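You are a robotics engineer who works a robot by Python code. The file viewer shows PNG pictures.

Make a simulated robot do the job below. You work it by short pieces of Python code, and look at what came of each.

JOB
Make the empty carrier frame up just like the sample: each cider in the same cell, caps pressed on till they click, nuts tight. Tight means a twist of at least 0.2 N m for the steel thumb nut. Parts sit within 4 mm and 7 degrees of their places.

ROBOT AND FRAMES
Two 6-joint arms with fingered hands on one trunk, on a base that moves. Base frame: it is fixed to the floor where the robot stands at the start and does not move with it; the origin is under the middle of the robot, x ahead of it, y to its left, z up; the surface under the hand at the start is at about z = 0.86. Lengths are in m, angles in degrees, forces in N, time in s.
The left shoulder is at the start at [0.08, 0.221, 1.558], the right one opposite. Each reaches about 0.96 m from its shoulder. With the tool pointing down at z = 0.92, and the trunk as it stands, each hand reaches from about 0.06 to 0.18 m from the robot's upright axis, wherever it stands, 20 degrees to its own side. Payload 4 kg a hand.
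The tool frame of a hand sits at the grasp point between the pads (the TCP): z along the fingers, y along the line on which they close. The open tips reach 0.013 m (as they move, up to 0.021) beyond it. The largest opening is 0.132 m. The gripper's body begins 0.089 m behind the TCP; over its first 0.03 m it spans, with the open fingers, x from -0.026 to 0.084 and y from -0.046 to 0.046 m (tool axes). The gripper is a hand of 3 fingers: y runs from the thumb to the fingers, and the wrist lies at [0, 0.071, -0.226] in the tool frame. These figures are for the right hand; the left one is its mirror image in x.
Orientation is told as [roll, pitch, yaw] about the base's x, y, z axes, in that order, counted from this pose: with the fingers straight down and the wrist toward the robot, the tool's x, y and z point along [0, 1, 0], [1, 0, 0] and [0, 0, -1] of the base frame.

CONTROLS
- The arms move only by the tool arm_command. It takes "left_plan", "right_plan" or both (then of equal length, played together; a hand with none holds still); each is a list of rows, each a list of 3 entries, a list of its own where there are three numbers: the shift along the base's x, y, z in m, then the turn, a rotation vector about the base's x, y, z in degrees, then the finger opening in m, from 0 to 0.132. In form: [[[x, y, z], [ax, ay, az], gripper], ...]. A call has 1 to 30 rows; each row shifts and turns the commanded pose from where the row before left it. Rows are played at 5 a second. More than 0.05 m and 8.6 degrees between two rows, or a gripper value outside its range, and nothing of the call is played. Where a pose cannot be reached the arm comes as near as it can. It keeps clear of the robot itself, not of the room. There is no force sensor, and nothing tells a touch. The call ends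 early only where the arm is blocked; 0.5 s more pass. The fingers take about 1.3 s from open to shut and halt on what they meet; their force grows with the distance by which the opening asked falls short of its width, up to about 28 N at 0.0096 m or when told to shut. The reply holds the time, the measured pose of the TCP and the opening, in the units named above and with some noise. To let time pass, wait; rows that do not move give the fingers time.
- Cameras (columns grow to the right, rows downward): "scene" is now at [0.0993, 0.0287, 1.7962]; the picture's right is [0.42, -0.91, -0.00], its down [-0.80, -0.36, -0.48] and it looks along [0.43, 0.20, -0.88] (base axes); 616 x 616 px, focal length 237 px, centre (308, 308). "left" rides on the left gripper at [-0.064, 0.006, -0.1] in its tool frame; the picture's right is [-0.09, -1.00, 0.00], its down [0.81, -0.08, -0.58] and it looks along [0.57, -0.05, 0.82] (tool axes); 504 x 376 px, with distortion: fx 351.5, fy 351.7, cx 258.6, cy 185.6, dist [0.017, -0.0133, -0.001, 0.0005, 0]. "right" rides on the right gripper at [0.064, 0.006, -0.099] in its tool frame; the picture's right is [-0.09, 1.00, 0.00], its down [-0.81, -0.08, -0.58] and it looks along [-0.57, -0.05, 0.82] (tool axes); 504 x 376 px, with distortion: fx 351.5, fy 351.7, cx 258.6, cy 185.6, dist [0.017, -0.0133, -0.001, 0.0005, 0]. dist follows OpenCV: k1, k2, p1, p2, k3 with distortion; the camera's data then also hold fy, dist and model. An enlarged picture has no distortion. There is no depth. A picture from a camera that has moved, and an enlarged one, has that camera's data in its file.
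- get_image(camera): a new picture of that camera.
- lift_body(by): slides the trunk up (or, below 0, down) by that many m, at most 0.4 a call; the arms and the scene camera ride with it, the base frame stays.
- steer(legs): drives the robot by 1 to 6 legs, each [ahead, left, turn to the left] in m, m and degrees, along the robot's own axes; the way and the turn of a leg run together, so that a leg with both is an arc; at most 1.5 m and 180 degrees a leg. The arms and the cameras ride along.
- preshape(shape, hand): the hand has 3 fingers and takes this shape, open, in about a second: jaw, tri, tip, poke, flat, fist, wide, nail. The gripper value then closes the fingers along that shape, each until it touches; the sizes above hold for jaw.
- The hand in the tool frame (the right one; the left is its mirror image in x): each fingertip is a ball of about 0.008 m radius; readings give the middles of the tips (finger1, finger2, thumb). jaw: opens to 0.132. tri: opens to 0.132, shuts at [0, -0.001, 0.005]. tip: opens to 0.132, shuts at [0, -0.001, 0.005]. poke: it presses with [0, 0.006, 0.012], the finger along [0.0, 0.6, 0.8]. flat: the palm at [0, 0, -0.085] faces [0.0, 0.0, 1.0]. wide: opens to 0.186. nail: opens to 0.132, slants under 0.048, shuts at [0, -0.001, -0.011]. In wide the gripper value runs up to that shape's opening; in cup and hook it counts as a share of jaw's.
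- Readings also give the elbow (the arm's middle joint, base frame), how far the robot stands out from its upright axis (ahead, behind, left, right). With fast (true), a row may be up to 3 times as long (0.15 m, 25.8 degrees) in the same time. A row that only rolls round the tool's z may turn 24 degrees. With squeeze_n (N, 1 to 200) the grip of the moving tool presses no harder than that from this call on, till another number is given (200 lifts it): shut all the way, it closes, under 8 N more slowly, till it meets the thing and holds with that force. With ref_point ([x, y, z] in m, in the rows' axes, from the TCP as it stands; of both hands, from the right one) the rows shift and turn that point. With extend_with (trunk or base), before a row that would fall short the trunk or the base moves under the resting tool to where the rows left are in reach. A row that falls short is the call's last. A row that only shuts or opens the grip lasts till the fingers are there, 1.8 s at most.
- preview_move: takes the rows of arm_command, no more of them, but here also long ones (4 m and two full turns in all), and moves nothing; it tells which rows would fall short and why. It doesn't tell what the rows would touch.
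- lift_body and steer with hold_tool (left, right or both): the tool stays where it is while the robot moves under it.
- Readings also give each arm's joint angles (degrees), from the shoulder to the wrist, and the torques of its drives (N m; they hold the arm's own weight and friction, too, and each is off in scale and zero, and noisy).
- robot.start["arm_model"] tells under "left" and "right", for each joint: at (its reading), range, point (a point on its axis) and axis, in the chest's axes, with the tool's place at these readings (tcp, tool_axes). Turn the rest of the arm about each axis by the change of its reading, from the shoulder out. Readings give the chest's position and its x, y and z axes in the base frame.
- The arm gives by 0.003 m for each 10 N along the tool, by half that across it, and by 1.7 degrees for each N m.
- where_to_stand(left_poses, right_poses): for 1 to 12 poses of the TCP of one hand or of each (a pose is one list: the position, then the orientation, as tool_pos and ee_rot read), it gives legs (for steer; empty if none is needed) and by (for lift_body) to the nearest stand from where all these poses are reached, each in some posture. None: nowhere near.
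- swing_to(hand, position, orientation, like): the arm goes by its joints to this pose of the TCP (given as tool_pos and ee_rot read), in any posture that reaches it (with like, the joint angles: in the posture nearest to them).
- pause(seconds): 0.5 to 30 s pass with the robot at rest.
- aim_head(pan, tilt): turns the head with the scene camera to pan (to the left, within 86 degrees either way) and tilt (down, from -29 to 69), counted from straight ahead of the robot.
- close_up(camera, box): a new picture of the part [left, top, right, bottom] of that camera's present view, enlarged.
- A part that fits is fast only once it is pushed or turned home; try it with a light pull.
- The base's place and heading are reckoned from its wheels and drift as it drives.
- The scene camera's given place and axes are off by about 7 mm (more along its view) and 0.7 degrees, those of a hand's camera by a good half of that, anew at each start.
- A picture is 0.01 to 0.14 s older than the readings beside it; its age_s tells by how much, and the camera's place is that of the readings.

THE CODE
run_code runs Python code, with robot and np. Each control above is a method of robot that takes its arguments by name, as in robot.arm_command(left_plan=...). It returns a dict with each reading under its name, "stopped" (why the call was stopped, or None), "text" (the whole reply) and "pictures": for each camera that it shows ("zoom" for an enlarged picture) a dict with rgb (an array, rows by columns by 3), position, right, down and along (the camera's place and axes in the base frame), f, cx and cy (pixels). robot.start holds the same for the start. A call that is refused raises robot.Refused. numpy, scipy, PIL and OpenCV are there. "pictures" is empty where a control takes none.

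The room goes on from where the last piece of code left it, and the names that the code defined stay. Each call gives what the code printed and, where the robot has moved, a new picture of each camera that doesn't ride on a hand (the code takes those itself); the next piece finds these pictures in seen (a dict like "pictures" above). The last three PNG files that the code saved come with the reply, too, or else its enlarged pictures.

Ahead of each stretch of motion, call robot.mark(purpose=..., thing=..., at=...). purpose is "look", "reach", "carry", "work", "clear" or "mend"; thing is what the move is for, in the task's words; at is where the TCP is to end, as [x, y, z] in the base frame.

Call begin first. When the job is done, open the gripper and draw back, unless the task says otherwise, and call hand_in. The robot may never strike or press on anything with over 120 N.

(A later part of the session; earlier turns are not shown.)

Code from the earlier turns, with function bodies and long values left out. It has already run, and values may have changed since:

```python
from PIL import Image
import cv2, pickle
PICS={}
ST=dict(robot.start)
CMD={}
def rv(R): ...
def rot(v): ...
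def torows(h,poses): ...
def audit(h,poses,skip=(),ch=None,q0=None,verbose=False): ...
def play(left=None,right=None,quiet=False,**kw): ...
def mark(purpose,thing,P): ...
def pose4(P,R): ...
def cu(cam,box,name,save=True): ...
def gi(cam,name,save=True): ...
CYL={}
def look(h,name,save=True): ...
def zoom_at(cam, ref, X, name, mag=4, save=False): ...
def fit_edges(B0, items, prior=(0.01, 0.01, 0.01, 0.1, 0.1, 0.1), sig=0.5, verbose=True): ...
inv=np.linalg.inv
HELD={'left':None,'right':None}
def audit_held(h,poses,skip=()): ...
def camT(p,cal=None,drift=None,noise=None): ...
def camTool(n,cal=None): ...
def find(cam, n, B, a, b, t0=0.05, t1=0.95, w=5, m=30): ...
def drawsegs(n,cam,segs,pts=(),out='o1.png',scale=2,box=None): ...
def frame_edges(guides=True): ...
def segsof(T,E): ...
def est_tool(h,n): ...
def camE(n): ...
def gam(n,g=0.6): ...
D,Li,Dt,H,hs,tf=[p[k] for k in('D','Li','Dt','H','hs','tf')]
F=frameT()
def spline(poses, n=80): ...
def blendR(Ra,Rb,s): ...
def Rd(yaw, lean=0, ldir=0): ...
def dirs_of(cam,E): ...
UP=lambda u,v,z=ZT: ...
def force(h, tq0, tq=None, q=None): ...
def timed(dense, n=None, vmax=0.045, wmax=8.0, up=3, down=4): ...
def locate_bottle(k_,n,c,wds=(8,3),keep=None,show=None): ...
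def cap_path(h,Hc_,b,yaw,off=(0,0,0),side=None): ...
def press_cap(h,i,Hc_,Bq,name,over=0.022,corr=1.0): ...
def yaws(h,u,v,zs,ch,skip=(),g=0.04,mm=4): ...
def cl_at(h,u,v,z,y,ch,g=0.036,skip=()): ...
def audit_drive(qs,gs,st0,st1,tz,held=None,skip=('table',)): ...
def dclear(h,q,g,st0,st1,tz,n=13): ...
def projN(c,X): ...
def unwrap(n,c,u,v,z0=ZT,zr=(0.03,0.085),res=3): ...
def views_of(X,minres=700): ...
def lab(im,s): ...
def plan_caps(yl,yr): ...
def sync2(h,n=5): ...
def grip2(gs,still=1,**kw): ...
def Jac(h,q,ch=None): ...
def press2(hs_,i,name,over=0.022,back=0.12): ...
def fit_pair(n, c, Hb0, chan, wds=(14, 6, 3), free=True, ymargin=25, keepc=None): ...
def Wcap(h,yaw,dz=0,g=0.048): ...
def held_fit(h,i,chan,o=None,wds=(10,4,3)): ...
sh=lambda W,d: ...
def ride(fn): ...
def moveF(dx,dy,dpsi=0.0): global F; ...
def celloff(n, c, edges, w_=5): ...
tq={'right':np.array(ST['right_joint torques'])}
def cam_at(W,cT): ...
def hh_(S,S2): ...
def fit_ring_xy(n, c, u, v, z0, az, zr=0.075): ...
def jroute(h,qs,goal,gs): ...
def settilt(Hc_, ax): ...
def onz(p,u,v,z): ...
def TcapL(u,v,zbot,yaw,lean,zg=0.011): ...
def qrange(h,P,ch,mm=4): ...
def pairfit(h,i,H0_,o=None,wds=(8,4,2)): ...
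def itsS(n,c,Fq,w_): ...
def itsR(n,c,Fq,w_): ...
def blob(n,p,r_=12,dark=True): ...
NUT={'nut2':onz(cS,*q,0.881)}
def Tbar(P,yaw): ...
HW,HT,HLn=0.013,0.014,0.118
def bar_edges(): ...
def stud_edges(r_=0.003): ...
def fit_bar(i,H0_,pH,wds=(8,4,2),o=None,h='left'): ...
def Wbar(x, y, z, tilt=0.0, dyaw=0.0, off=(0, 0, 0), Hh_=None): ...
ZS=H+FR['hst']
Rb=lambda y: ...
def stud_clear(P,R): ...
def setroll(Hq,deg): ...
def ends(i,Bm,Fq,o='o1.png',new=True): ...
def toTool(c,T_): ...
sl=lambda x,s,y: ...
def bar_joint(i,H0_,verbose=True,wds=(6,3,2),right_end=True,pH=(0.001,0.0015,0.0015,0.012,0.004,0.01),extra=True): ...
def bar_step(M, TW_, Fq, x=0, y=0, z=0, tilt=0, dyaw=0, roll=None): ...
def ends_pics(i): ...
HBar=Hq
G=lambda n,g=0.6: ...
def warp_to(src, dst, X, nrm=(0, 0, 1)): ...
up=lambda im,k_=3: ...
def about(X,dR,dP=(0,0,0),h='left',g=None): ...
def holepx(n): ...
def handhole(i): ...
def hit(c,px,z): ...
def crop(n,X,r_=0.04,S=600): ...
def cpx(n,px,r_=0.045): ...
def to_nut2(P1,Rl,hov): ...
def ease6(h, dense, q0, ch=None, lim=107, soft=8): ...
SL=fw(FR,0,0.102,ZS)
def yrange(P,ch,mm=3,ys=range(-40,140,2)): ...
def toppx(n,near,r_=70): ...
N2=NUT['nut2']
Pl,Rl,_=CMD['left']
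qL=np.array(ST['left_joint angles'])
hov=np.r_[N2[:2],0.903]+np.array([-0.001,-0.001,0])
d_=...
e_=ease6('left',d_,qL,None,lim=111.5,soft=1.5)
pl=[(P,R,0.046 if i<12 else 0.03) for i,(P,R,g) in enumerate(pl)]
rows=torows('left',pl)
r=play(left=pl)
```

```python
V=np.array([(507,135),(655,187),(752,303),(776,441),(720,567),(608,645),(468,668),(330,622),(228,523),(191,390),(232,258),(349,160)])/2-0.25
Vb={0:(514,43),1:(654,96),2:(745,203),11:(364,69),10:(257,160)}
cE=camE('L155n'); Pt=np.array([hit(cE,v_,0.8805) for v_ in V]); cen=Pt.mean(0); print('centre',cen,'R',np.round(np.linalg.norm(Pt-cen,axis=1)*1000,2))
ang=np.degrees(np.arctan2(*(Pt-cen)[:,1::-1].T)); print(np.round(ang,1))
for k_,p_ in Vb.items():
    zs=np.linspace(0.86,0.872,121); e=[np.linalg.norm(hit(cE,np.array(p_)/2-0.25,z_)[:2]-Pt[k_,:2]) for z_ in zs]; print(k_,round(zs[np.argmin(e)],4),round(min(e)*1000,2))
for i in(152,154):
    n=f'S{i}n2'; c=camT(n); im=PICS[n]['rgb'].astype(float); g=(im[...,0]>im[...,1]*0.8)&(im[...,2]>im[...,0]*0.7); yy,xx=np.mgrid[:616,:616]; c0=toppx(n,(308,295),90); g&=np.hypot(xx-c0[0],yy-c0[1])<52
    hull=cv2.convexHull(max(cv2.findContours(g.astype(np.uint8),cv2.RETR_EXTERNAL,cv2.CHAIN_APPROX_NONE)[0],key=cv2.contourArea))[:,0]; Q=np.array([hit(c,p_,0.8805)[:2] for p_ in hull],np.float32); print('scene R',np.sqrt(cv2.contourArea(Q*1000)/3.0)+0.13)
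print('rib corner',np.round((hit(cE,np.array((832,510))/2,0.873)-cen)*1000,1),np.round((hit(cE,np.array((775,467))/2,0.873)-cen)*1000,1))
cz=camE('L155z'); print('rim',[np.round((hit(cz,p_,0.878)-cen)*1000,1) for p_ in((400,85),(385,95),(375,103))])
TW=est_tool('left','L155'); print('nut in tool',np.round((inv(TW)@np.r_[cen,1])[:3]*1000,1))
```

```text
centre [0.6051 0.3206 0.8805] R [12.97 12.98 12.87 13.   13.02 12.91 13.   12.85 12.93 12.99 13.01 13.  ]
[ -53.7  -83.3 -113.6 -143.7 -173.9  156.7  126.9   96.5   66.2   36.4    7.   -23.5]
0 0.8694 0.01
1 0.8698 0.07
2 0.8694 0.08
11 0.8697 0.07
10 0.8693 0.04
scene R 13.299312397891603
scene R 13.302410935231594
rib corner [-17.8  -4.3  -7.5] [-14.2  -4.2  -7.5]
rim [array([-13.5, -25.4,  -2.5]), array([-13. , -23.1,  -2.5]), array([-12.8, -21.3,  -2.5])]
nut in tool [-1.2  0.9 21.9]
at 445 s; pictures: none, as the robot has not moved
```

```python
NR,NHd,NTot=0.013,0.012,0.016
def nut_edges(bottom=True):
    a=np.radians(30*np.arange(13)); T_=[(NR*np.cos(t_),NR*np.sin(t_),-0.0005) for t_ in a]; B_=[(x,y,-NHd+0.0005) for x,y,_ in T_]
    E=list(zip(T_[:-1],T_[1:])); return E+(list(zip(B_[:-1],B_[1:]))+list(zip(T_[:-1],B_[:-1])) if bottom else [])
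def tips_px(c,st,h='left',r_=0.0085):
    # rough pixel discs of the fingers' last links, in a camera given in the tool frame
    out=[]
    for p in np.array(st[h+'_fingertips']):
        s=np.sign(p[1])
        for t_ in np.linspace(0,0.03,7):
            X=p+t_*np.array([0,s*0.62,-0.78]); out.append((*projN(c,X),r_*c['f']/((X-c['position'])@c['along'])))
    return np.array(out)
def fit_nut(n,N0,prior=(0.004,0.004,0.003,0.002,0.002,0.15),wds=(12,5,2.5),verbose=True,bottom=False,o=None,extra=()):
    # nut pose (origin: middle of its top, z up) in the tool frame
    c=camTool(n); Nq=N0; E=nut_edges(); dk=tips_px(c,PICS[n]['ST'])
    for w_ in wds:
        it=[]; cl=(inv(Nq)@np.r_[c['position'],1])[:3]
        for j,(a,b) in enumerate(E[:24 if bottom else 12]):
            m_=(np.array(a)+b)/2; nrm=np.r_[m_[:2],0]/np.linalg.norm(m_[:2])
            if j>=12 and (cl-m_)@nrm/np.linalg.norm(cl-m_)<0.2: continue
            e=find(c,n,Nq,a,b,0.05,0.95,w_,m=10)
            if len(e[3])==0: continue
            ok=(np.linalg.norm(e[3][:,None]-dk[None,:,:2],axis=2)-dk[None,:,2]).min(1)>3
            if ok.sum()>=4: it.append((*e[:3],e[3][ok]))
        Nq=fit_edges(N0,it+list(extra),prior=prior,verbose=verbose and w_==wds[-1])
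    if o: drawsegs(gam(n,0.8),c,segsof(Nq,E),pts=np.vstack([e[3] for e in it]),out=o,scale=2)
    return Nq
def nut_zoom(n,name,Nq,mag=4.5):
    uv=projN(camTool(n),(Nq@[0,0,-0.003,1])[:3]); w_,h_=504/mag,376/mag; x0=np.clip(uv[0]-w_/2,0,504-w_); y0=np.clip(uv[1]-h_/2,0,376-h_); return cu('left',[x0,y0,x0+w_,y0+h_],name,False)
Nw=pose4([cen[0],cen[1],0.881],rot([0,0,6.5])); Nq=fit_nut('L155n',inv(TW)@Nw,wds=(4,2)); Nw=TW@Nq; print(Nw[:3,3],Nq[:3,3])
def over_nut(Nq,TW_,R,ztool,xy=(0,0.0019),gain=1.0):
    # commanded place that brings the nut's top to (xy, ztool) in a tool turned to R
    Xn_=(TW_@Nq)[:3,3]; want=Xn_-R@np.array([*xy,ztool]); return want-gain*(TW_[:3,3]-CMD['left'][0])
Pl,Rl,_=CMD['left']; Pg=over_nut(Nq,TW,Rd(34),0.009,gain=0.7); print(Pg-Pl)
r=play(left=[(np.r_[Pg[:2],Pl[2]-0.004],Rd(34.5),0.0265),(np.r_[Pg[:2],Pg[2]+0.003],Rd(34),0.0265),(Pg,Rd(34),0.0265)],quiet=True); look('left','L156',False); TW=est_tool('left','L156')
nut_zoom('L156','L156n',inv(TW)@Nw,3.6); Nq=fit_nut('L156n',inv(TW)@Nw,o='o1.png'); print(Nq[:3,3],(TW@Nq)[:3,3],ST['left_fingertips'])
```

```text
shift mm [ 0.1 -0.   0.1] turn [ 0.   -0.03 -0.11] sd [0.  0.  0.1] [0.09 0.09 0.17] res px [0.06, 0.03, 0.01, 0.02, 0.12, 0.13, 0.02, 0.23, 0.23, 0.02, 0.04, 0.04]
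[0.6052 0.3206 0.8811] [-0.0013  0.001   0.0213]
[ 0.0001 -0.0009 -0.0125]
L156 tcp [0.6026 0.3203 0.8912] err mm [-0.5  2.4  0.7] rot [0.09 0.29 0.43]
shift mm [-1.2  0.   1.2] turn [-0.02 -0.01  0.08] sd [0.  0.  0.1] [0.09 0.09 0.2 ] res px [0.24, 0.01, 0.02, 0.03, 0.03, 0.23, 0.01, 0.37, 0.01, 0.01, 0.01, 0.23]
[-0.0007  0.0007  0.0088] [0.604  0.3205 0.8822] [[-0.0119, 0.0217, 0.0057], [0.0124, 0.0211, 0.0056], [0.0004, -0.0211, 0.004]]
at 446 s; pictures: scene, o1.png
```

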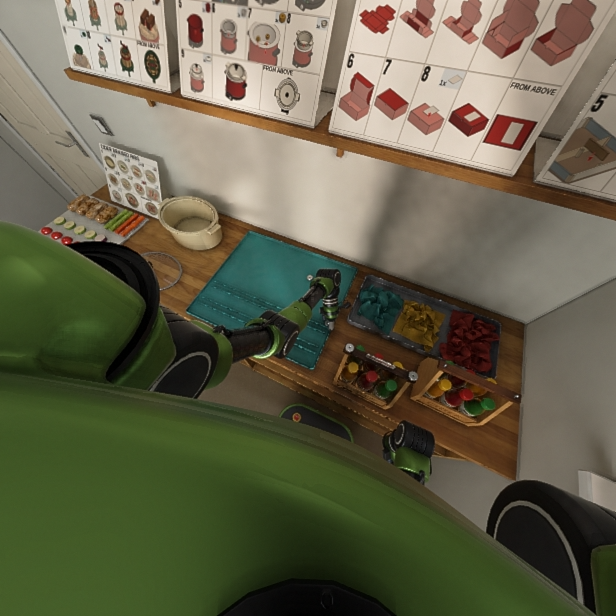

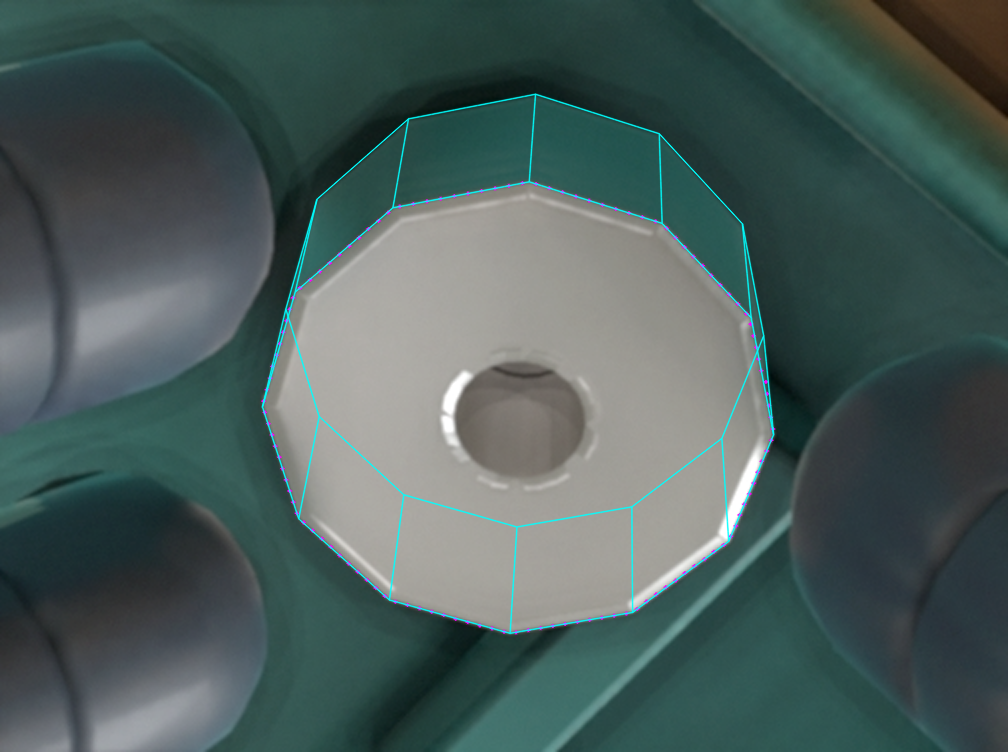

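```python
Pl,Rl,_=CMD['left']; dP=Rl@np.array([-0.0005,-0.0009,0.0092]); tq['left']=np.array(ST['left_joint torques'])
r=play(left=[(Pl+dP*[1,1,0.5],Rl,0.0265),(Pl+dP,Rl,0.0265)],quiet=True); look('left','L157',False); TW=est_tool('left','L157')
nut_zoom('L157','L157n',inv(TW)@Nw,3.2); Nq=fit_nut('L157n',inv(TW)@Nw,o='o1.png'); print(Nq[:3,3],(TW@Nq)[:3,3],ST['left_fingertips'],force('left',tq['left']))
```

```text
L157 tcp [0.6029 0.3203 0.8814] err mm [0.3 3.3 0.2] rot [-0.02  0.29  0.21]
shift mm [-1.  -0.5  0.3] turn [ 0.02 -0.02  0.09] sd [0.  0.  0.1] [0.09 0.09 0.22] res px [0.33, 0.04, 0.05, 0.2, 0.05, 0.04, 0.21, 0.12, 0.22, 0.01, 0.01, 0.25]
[-0.0006  0.0007  0.0009] [0.6042 0.32   0.8814] [[-0.0119, 0.0217, 0.0057], [0.0124, 0.0211, 0.0056], [0.0001, -0.0217, 0.0044]] [-0.5  2.7  1.4]
at 447 s; pictures: scene, o1.png
```

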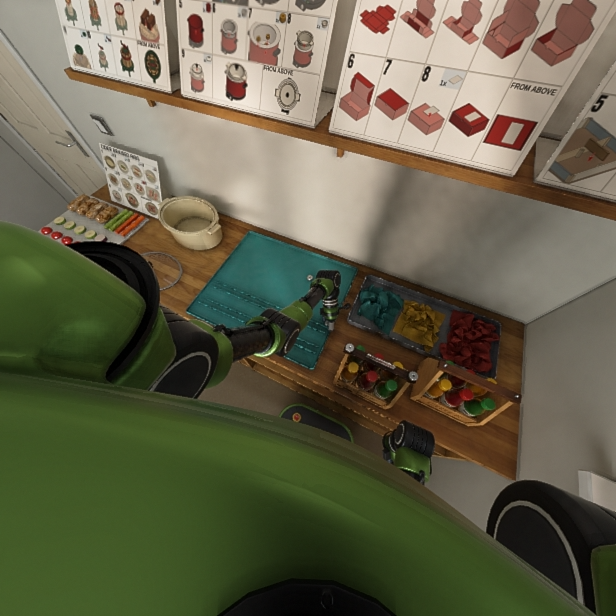

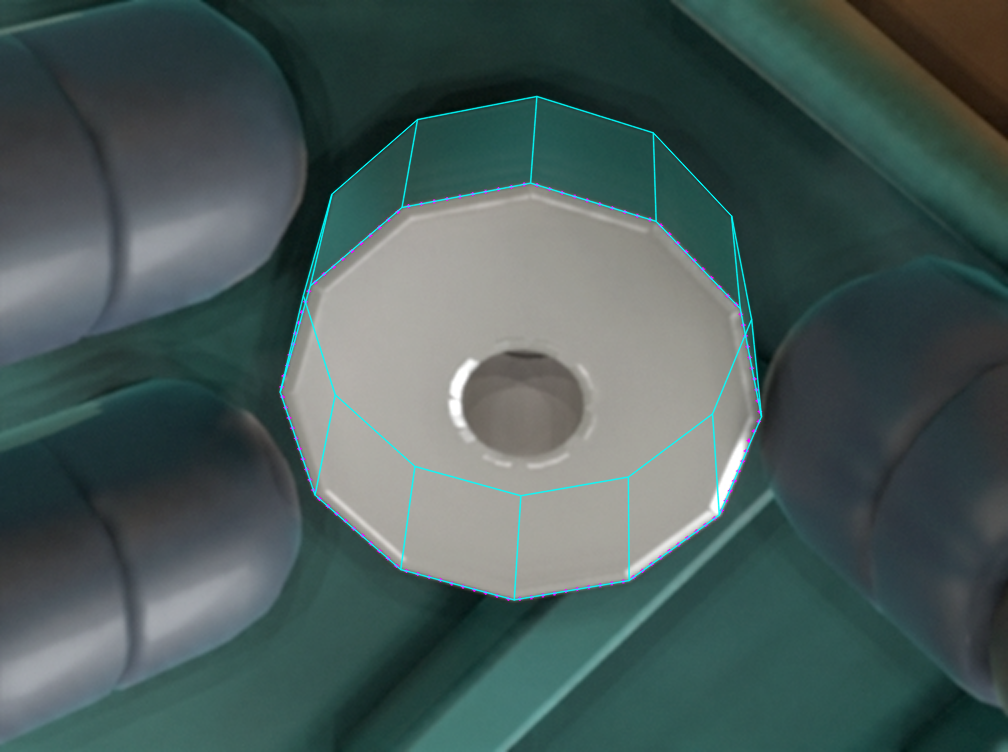

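```python
r=grip2({'left':0.0},still=1,squeeze_n=15); look('left','L158',False); nut_zoom('L158','L158n',Nq,3.2); Nq1=fit_nut('L158n',Nq,prior=(0.003,0.003,0.002,0.05,0.05,0.15),bottom=True,o='o1.png'); print(Nq1[:3,3],Nq1[:3,2])
```

```text
left grip 0.0167 [[-0.0125, 0.0163, 0.0045], [0.0115, 0.0157, 0.0054], [0.0003, -0.0163, 0.0033]]
L158 tcp [0.6027 0.319  0.8808] err mm [ 0.   2.  -0.4] rot [0.06 0.33 0.36]
shift mm [1.  1.  1.4] turn [-0.52  1.45 -3.09] sd [0.  0.  0.1] [0.11 0.2  0.26] res px [0.79, 0.08, 0.08, 0.05, 0.04, 0.13, 0.06, 0.05, 0.06, 0.06]
[-0.0002  0.002  -0.0005] [-0.0013  0.0217 -0.9998]
at 448 s; pictures: scene, o1.png
```

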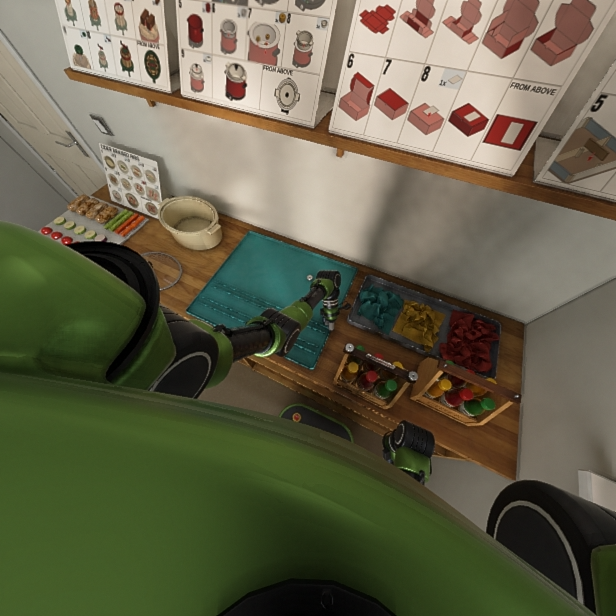

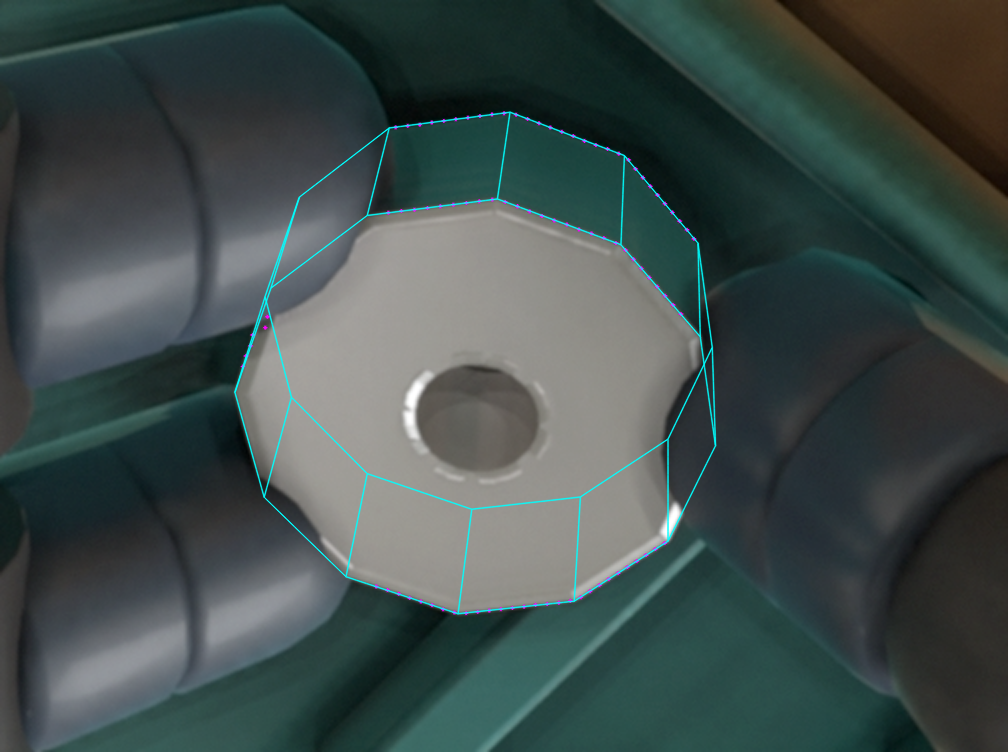

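```python
HN=Nq1.copy(); HELD['left']=np.array([[0,0.002,0.006,0.014]]); CYL.pop('nut2',None)
Pl,Rl,_=CMD['left']; qL=np.array(ST['left_joint angles'])
def Wn(X,yaw,gap,Hn=None,g=0.0,level=True):
    # tool pose that puts the nut's underside gap above X, its axis upright
    Hn=HN if Hn is None else Hn; R=Rd(yaw)
    if level: zz=R@Hn[:3,2]; ax=np.cross(zz,[0,0,1]); R=rot(np.degrees(ax))@R
    return (np.array(X)+[0,0,gap]-R@(Hn@[0,0,-NTot,1])[:3],R,g)
Wh=Wn(SL,113,0.028)
d_=spline([(Pl,Rl,0.0),(Pl+[0.002,0.001,0.025],Rd(37),0.0),(np.array([0.612,0.30,0.99]),Rd(62),0.0),(np.array([0.618,0.20,1.10]),Rd(88),0.0),(np.array([0.60,0.05,1.155]),Rd(104),0.0),(Wh[0]+[0.015,0.03,0.012],Rd(112),0.0),Wh],200)
e_=ease6('left',d_,qL,None,lim=111.5,soft=1.5); print([round(float(np.linalg.norm(rv(a[1]@b[1].T))),1) for a,b in zip(d_[::10],e_[::10])])
pl=timed(e_,vmax=0.042,wmax=7.5,up=4,down=4); q=audit('left',pl[3:]); print(len(pl),np.round([p[0][2] for p in pl[:5]],3)); print(audit_held('left',pl[3:]))
print(robot.preview_move(left_plan=torows('left',pl))['text'][:100])
```

```text
[0.0, 0.0, 0.0, 0.0, 0.0, 0.0, 0.0, 0.0, 0.0, 0.0, 0.0, 0.0, 0.0, 0.0, 0.0, 0.0, 0.0, 0.0, 0.0, 0.0, 0.0]
left 17 rows; joint margin (np.float64(6.0), 16) max dq 18.0 clear ((0.028, 'bar', 26), 16) q end [-53.  31.   0.  81.   9. -74. 166.]
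20 [0.889 0.905 0.921 0.941 0.966]
left held clear ((0.022, 'frame', 0), 16) [0.042, 0.05, 0.064, 0.09, 0.092, 0.089, 0.098, 0.107, 0.115, 0.12, 0.119, 0.094, 0.061, 0.04, 0.032, 0.026, 0.022]
None
every row is in reach
left fingertips at the last pose, as now bent (base frame): [[0.531, 0.034, 1.
at 448 s; pictures: scene
```

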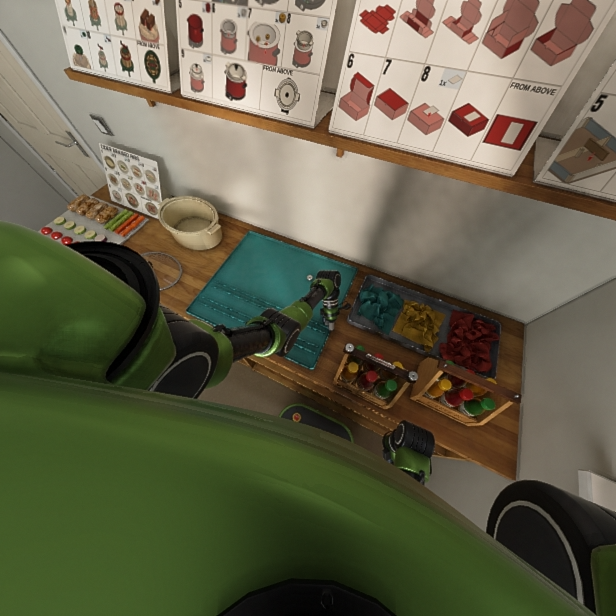

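```python
mark('carry','thumb nut',Wn(SL,113,-0.002)[0])
r=play(left=[(Pl+[0,0,0.003],Rl,0.0)]+pl); look('left','L159'); TW=est_tool('left','L159')
nut_zoom('L159','L159n',HN,3.2); HN=fit_nut('L159n',HN,prior=(0.002,0.002,0.002,0.05,0.05,0.1),bottom=True,wds=(6,3,2),o='o1.png'); print(HN[:3,3],HN[:3,2])
cu('left',[160,20,340,154],'L159s',False); drawsegs(gam('L159s',0.7),camE('L159s'),segsof(F,frame_edges(False)+stud_edges())+segsof(F@UP(0,0,H),bar_edges()),out='o2.png',scale=2);
```

```text
left P [ 0.5223 -0.0916  1.1388] rpy [ -0.1  -1.1 113.2] err mm [ 0.6  1.4 -1.7] rot [-0.1 -0.1  0.2] grip 0.0155 q [-52.9, 30.5, 0.0, 81.8, 9.0, -74.4, 166.5] tq [0.04, 15.15, 0.7, 6.87, 0.14, 0.41, 0.03]
L159 tcp [ 0.5204 -0.0912  1.1399] err mm [-1.4  1.8 -0.6] rot [-0.12 -0.03  0.09]
shift mm [-0.5 -0.2 -0.7] turn [ 0.23 -1.97 -0.6 ] sd [0.  0.  0.1] [0.12 0.27 0.34] res px [0.28, 0.09, 0.38, 0.27, 0.09, 0.24, 2.36, 0.23, 0.07, 0.31]
[-0.0001  0.0015  0.0002] [ 0.0132 -0.0099 -0.9999]
at 452 s; pictures: scene, L159.png, o1.png, o2.png
```

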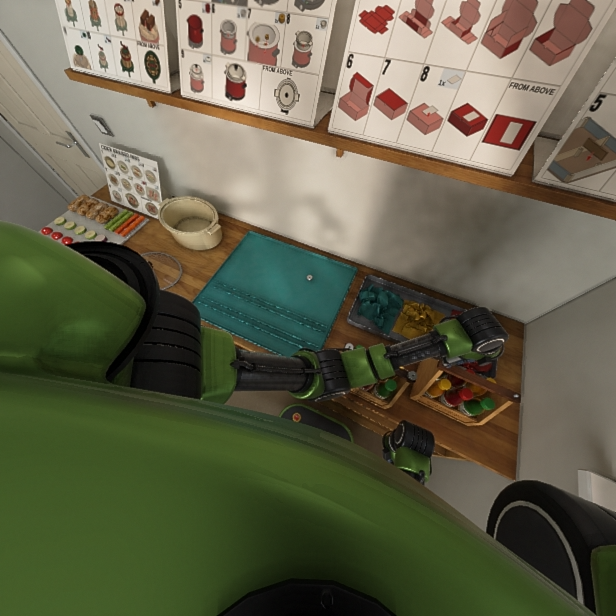

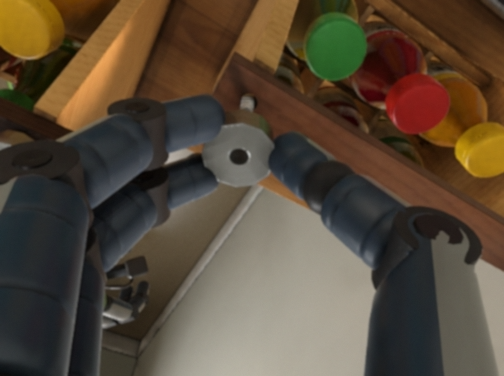

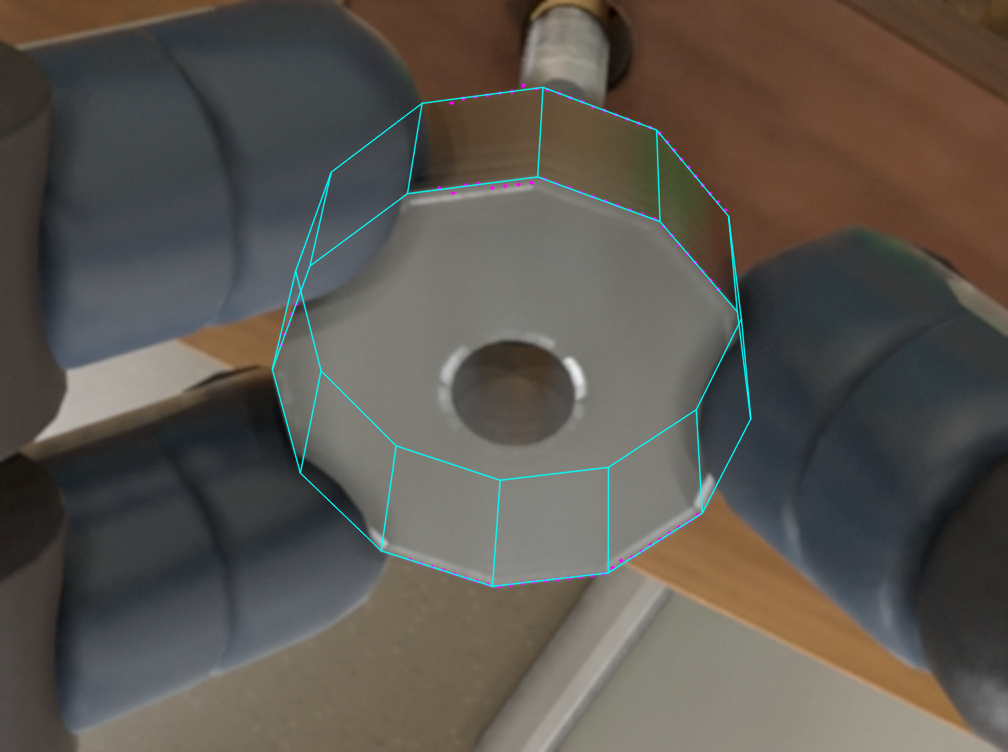

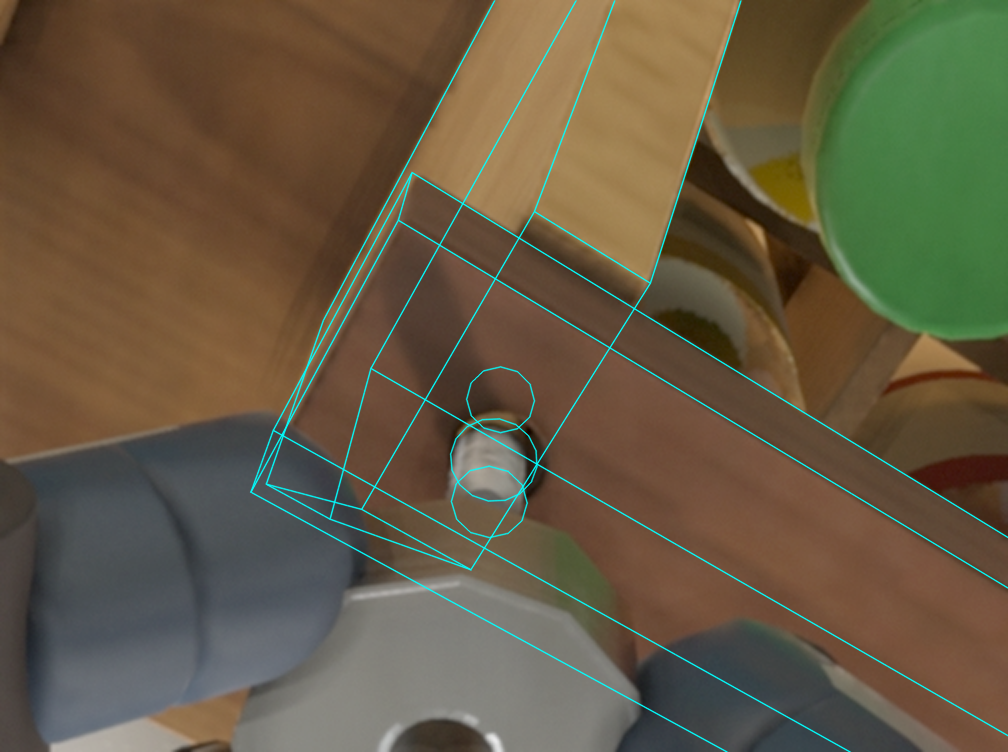

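```python
print(ST['left_fingertips'])
cu('left',[215,75,280,124],'L159t',False)
def fit_end(i,s,Fq0,Bq0=None,wds=(6,3,2),verbose=True,o=None,prior=(0.002,0.002,0.0015,0.003,0.003,0.006),names=None):
    # frame (with the bar on it) in the tool frame, from the long edges at the end s
    n=f'L{i}'; names=names or [n,n+'s']; Fq=Fq0; st=PICS[n]['ST']
    for w_ in wds:
        it=[]
        for nm in names:
            c=camTool(nm); dk=tips_px(c,st); k_=c['f']/351.5; cl=(inv(Fq)@np.r_[c['position'],1])[:3]; sx=np.sign(cl[0]); uvn=projN(c,np.array([0,0.002,0.005])); rn=0.0165*c['f']/0.123
            segs=[((sx*HW,s*0.116,H+HT),(sx*HW,s*0.02,H+HT)),((sx*HW,s*0.116,H),(sx*HW,s*0.02,H)),((-sx*HW,s*0.06,H+HT),(-sx*HW,-s*0.0,H+HT)),((sx*HW,s*HLn,H+HT),(-sx*HW*0.3,s*HLn,H+HT))]
            for a,b in segs:
                e=find(c,nm,Fq,a,b,0.02,0.98,min(w_*k_/2.5+0.5,3*k_),m=40)
                if len(e[3])==0: continue
                ok=((np.linalg.norm(e[3][:,None]-dk[None,:,:2],axis=2)-dk[None,:,2]*1.25).min(1)>3)&(np.linalg.norm(e[3]-uvn,axis=1)>rn)
                if ok.sum()>=5: it.append((*e[:3],e[3][ok]))
        Fq=fit_edges(Fq0,it,prior=prior,verbose=verbose and w_==wds[-1])
    if o: drawsegs(gam(names[-1],0.7),camTool(names[-1]),segsof(Fq@UP(0,0,H),bar_edges())+segsof(Fq,stud_edges()),pts=np.vstack([e[3] for e in it if e[0]['f']==PICS[names[-1]]['f']]),out=o,scale=2)
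    return Fq
Fq=fit_end(159,1,inv(TW)@F,o='o1.png'); print('stud tip by bar',(Fq@[0,0.102,ZS,1])[:3],'by kinematics',(inv(TW)@np.r_[SL,1])[:3])
def ring(r_,z_,y=0.102,x=0.0): a=np.linspace(0,2*np.pi,25); C=[(x+r_*np.cos(t_),y+r_*np.sin(t_),z_) for t_ in a]; return list(zip(C[:-1],C[1:]))
drawsegs(gam('L159t',0.6),camTool('L159t'),segsof(Fq,ring(0.0036,H+HT)+ring(0.003,ZS-0.0012)+ring(0.0021,ZS)),out='o2.png',scale=2);
```

```text
[[-0.0124, 0.0148, 0.0052], [0.0115, 0.0157, 0.0054], [0.0, -0.0166, 0.0041]]
shift mm [ 1.4 -0.1  2. ] turn [ 0.   -0.32 -0.22] sd [0.8 0.7 2.9] [0.16 0.31 0.09] res px [0.33, 0.25, 1.12, 0.07, 0.58, 0.27]
stud tip by bar [-0.0002 -0.0007  0.0403] by kinematics [ 0.0002 -0.0004  0.0424]
at 452 s; pictures: o1.png, o2.png
```

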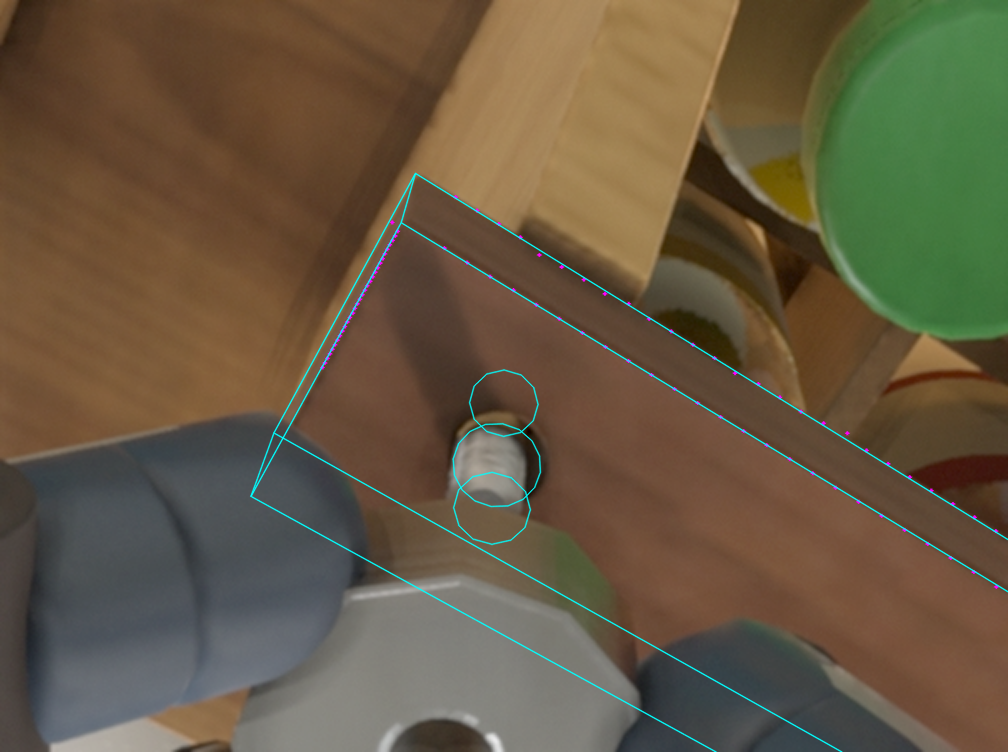

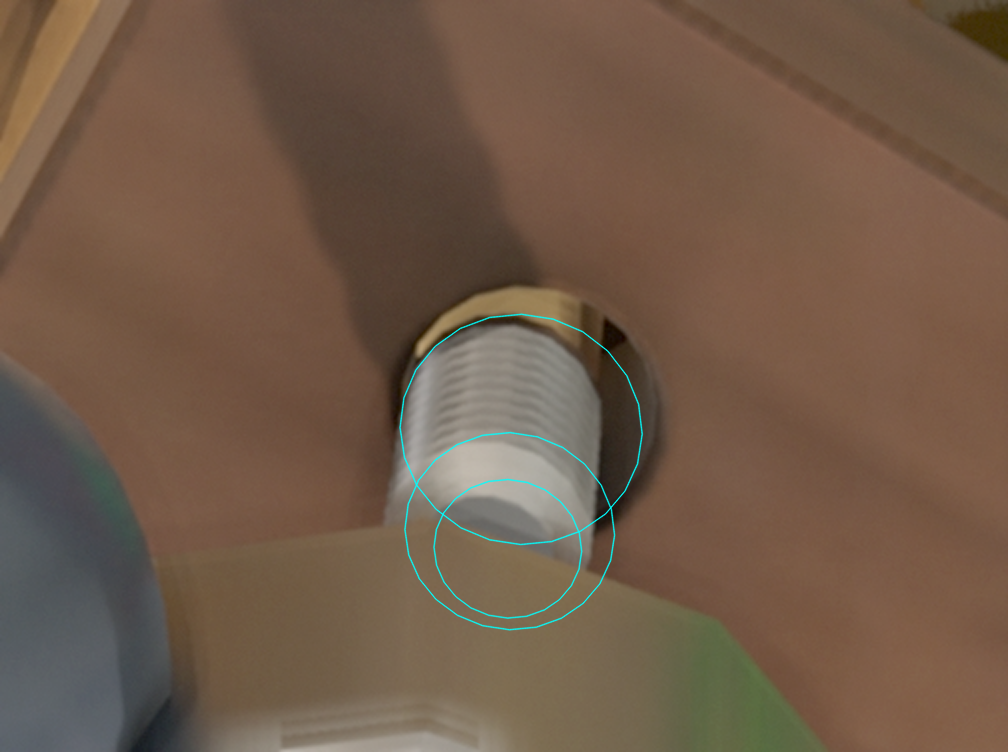

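```python
gi('scene','S159',False); zoom_at('scene','S159',SL+[0,0,0.02],'S159l',mag=15); Image.fromarray(G('S159l',0.6)).save('o1.png')
# protrusion of the right stud, from the picture with the bar in the hand
c=camTool('L152s'); s_=504/900; hb=inv(HBar); 
def hitB(c,Bm,px,z):
    d=Bm[:3,:3].T@dirs_of(c,np.array([px],float))[0]; o=(inv(Bm)@np.r_[c['position'],1])[:3]; return o+d*(z-o[2])/d[2]
print('hole',hitB(c,HBar,np.array((432,272))*s_,HT),[np.round(hitB(c,HBar,np.array(p_)*s_,HT)*1000,2) for p_ in((309,268),(553,285))])
for z_ in(0.008,0.009,0.010,0.011): print(z_,hitB(c,HBar,np.array((395,561))*s_,HT+z_),np.round(np.linalg.norm(hitB(c,HBar,np.array((308,510))*s_,HT+z_-0.0012)-hitB(c,HBar,np.array((494,527))*s_,HT+z_-0.0012))*1000,2))
c=camTool('L159t')
for z_ in(0.039,0.040,0.041,0.042,0.043):
    p=hit(c,np.array((487,563))/2-0.25,z_); w_=np.linalg.norm(hit(c,np.array((386,530))/2,z_+0.0012)-hit(c,np.array((592,550))/2,z_+0.0012)); hh=hit(c,np.array((529,411))/2-0.25,z_+0.0097)
    print(z_,np.round(p*1000,2),round(w_*1000,2),np.round(hh*1000,2))
print((HN@[0,0,-NTot,1])[:3], TW[:3,2])
```

```text
hole [ 0.0005 -0.1012  0.014 ] [array([  -3.67, -101.85,   14.  ]), array([   4.56, -101.11,   14.  ])]
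0.008 [ 0.0005 -0.1048  0.022 ] 6.16
0.009 [ 0.0006 -0.103   0.023 ] 6.09
0.01 [ 0.0007 -0.1012  0.024 ] 6.03
0.011 [ 0.0007 -0.0994  0.025 ] 5.97
0.039 [-0.28 -0.11 39.  ] 5.86 [-0.96 -1.04 48.7 ]
0.04 [ 0.15 -0.12 40.  ] 5.9 [-0.56 -1.06 49.7 ]
0.041 [ 0.59 -0.13 41.  ] 5.94 [-0.16 -1.07 50.7 ]
0.042 [ 1.03 -0.14 42.  ] 5.99 [ 0.25 -1.09 51.7 ]
0.043 [ 1.46 -0.15 43.  ] 6.03 [ 0.65 -1.1  52.7 ]
[-0.0003  0.0016  0.0162] [-0.0063  0.0184 -0.9998]
at 452 s; pictures: o1.png
```

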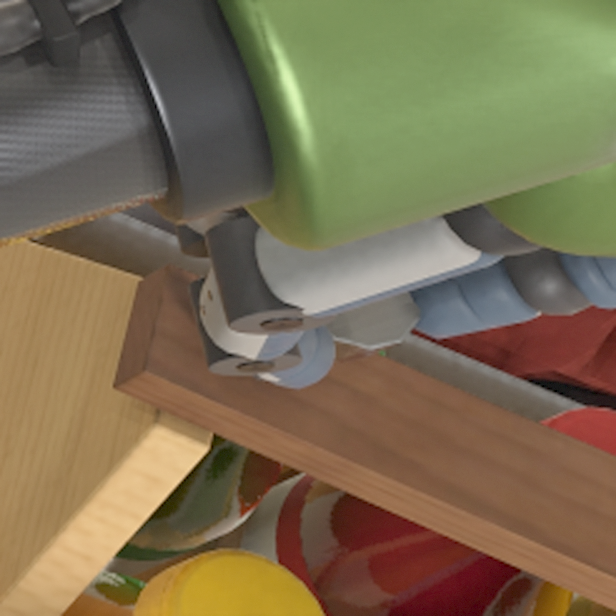

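```python
ZT2=H+HT+0.010
Fq159=fit_end(159,1,inv(TW)@F,verbose=False,prior=(0.002,0.002,0.0003,0.003,0.002,0.006))
tipT=hit(camTool('L159t'),np.array((487,563))/2-0.25,(Fq159@[0,0.102,ZT2,1])[2]); STUD={1:(inv(Fq159)@np.r_[tipT,1])[:3]}; print(tipT,STUD)
def nut_goal(Xt,TW_,R,gap,Hn=None,gain=1.0):
    # commanded place that puts the nut's underside gap above the point Xt (given in the tool frame)
    Hn=HN if Hn is None else Hn; Xw=(TW_@np.r_[Xt,1])[:3]; dR=TW_[:3,:3]@CMD['left'][1].T
    return Xw+[0,0,gap]-dR@R@(Hn@[0,0,-NTot,1])[:3]-gain*(TW_[:3,3]-CMD['left'][0])
HN[:3,:3]=rot(np.degrees(np.cross(HN[:3,2],[0,0,-1]))*0.7)@HN[:3,:3]
Pl,Rl,_=CMD['left']; Rg=Rd(113); Pg=nut_goal(tipT,TW,Rg,0.004); print(Pg-Pl)
mark('work','thumb nut',Pg-[0,0,0.014])
r=play(left=[(np.r_[(Pl[:2]+2*Pg[:2])/3,Pl[2]-0.005],blendR(Rl,Rg,0.5),0.0),(np.r_[Pg[:2],Pl[2]-0.013],Rg,0.0),(Pg+[0,0,0.002],Rg,0.0),(Pg,Rg,0.0)],quiet=True)
def nut_look(i,s,o=True,free=False):
    global TW,HN,Fq
    n=f'L{i}'; look('left',n,False); TW=est_tool('left',n); nut_zoom(n,n+'n',HN,3.2); cu('left',[140,40,380,219],n+'s',False)
    HN=fit_nut(n+'n',HN,prior=(0.002,0.002,0.002,0.015,0.015,0.1),bottom=True,wds=(6,3,2),o='o1.png' if o else None,verbose=False)
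    Fq=fit_end(i,s,inv(TW)@F,o='o2.png' if o else None,prior=(0.002,0.002,0.0006,0.003,0.002,0.006))
    nb=(inv(Fq)@HN@[0,0,-NTot,1])[:3]; print('nut in tool',np.round(HN[:3,3]*1000,2),np.round(HN[:3,2],3),'grip',ST['left_grip_width'],'| nut underside - stud tip, frame mm',np.round((nb-STUD[s])*1000,2)); return nb-STUD[s]
nut_look(160,1); gi('scene','S160',False); zoom_at('scene','S160',SL+[0,0,0.005],'S160l',mag=24); Image.fromarray(G('S160l',0.6)).save('o3.png')
```

```text
[ 0.0005 -0.0001  0.0409] {1: array([-0.0004,  0.1023,  0.2348])}
[-0.0003 -0.001  -0.0207]
L160 tcp [ 0.523  -0.0929  1.1192] err mm [ 1.5  1.1 -0.6] rot [-0.03 -0.01  0.14]
shift mm [1.4 0.5 1.3] turn [ 0.01 -0.4  -0.34] sd [0.9 0.7 1. ] [0.16 0.25 0.09] res px [0.55, 0.33, 0.83, 0.44, 0.27, 0.49, 0.13]
nut in tool [-0.19  1.44  0.12] [ 0.011 -0.005 -1.   ] grip 0.0155 | nut underside - stud tip, frame mm [ 1.06 -0.76  3.63]
at 454 s; pictures: scene, o1.png, o2.png, o3.png
```

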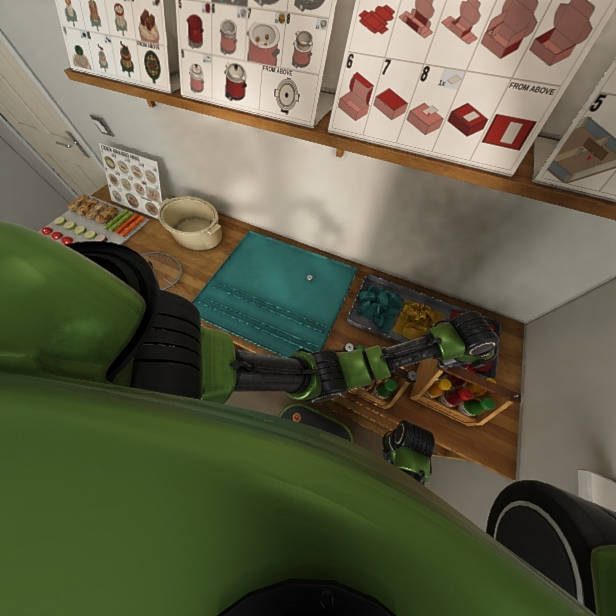

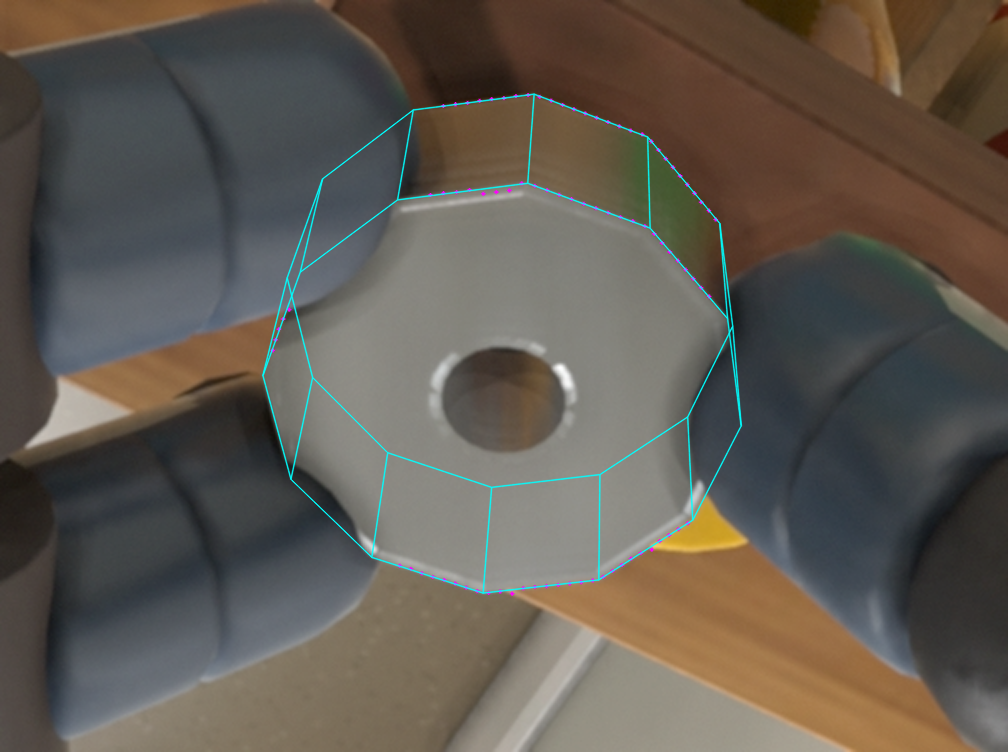

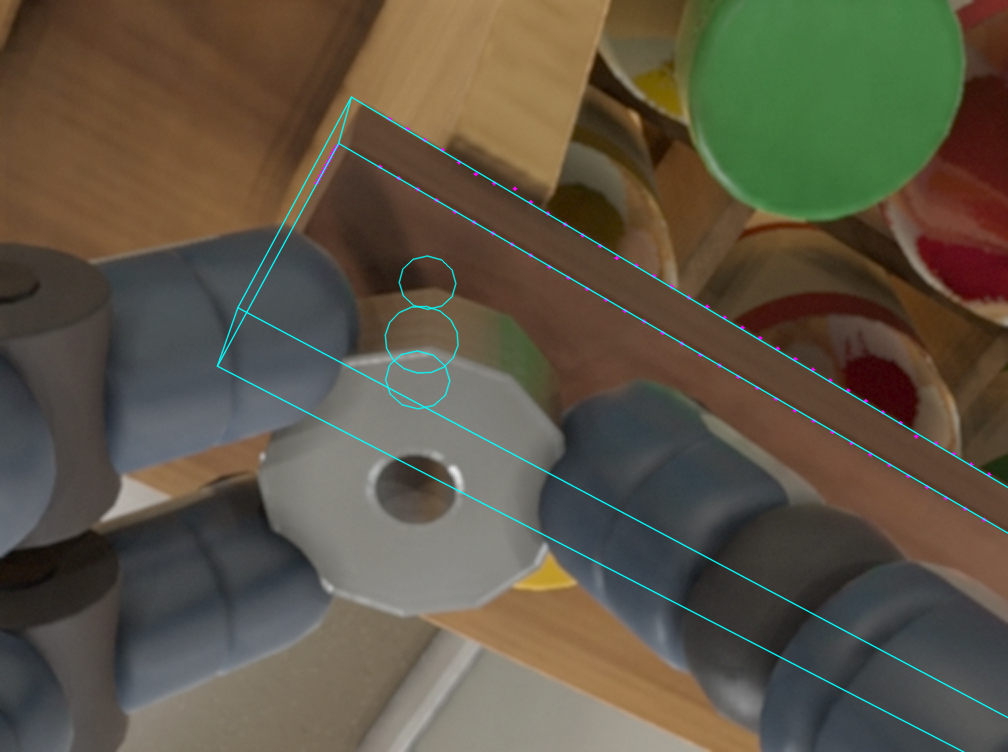

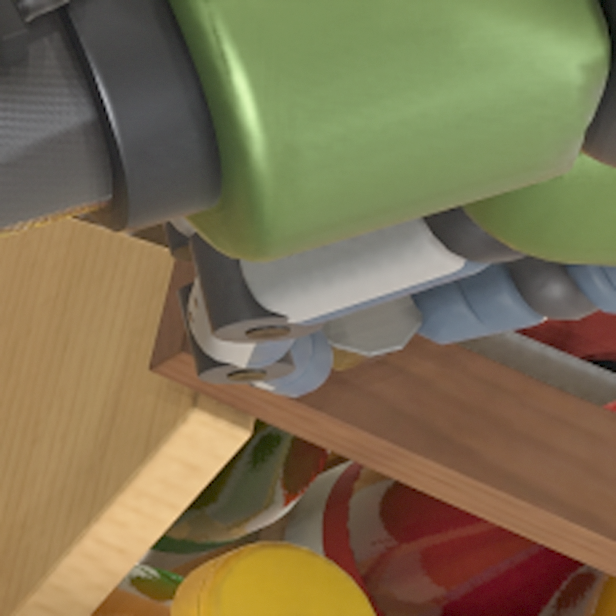

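```python
cu('left',[190,50,270,110],'L160k',False); zoom_at('scene','S160',SL+[-0.004,0,0.005],'S160m',mag=30)
cs=toTool(camT('S160m'),TW)
a=drawsegs(gam('S160m',0.6),cs,segsof(Fq@UP(0,0,H),bar_edges())+segsof(HN,nut_edges()),out='o1.png',scale=2)
a=drawsegs(gam('L160k',0.6),camTool('L160k'),segsof(Fq@UP(0,0,H),bar_edges())[:0],out='o2.png',scale=2)
Image.fromarray(cv2.resize(G('L159s',0.6)[40:230,110:365],(1020,760),interpolation=cv2.INTER_CUBIC)).save('o3.png')
```

```text
at 454 s; pictures: o1.png, o2.png, o3.png
```

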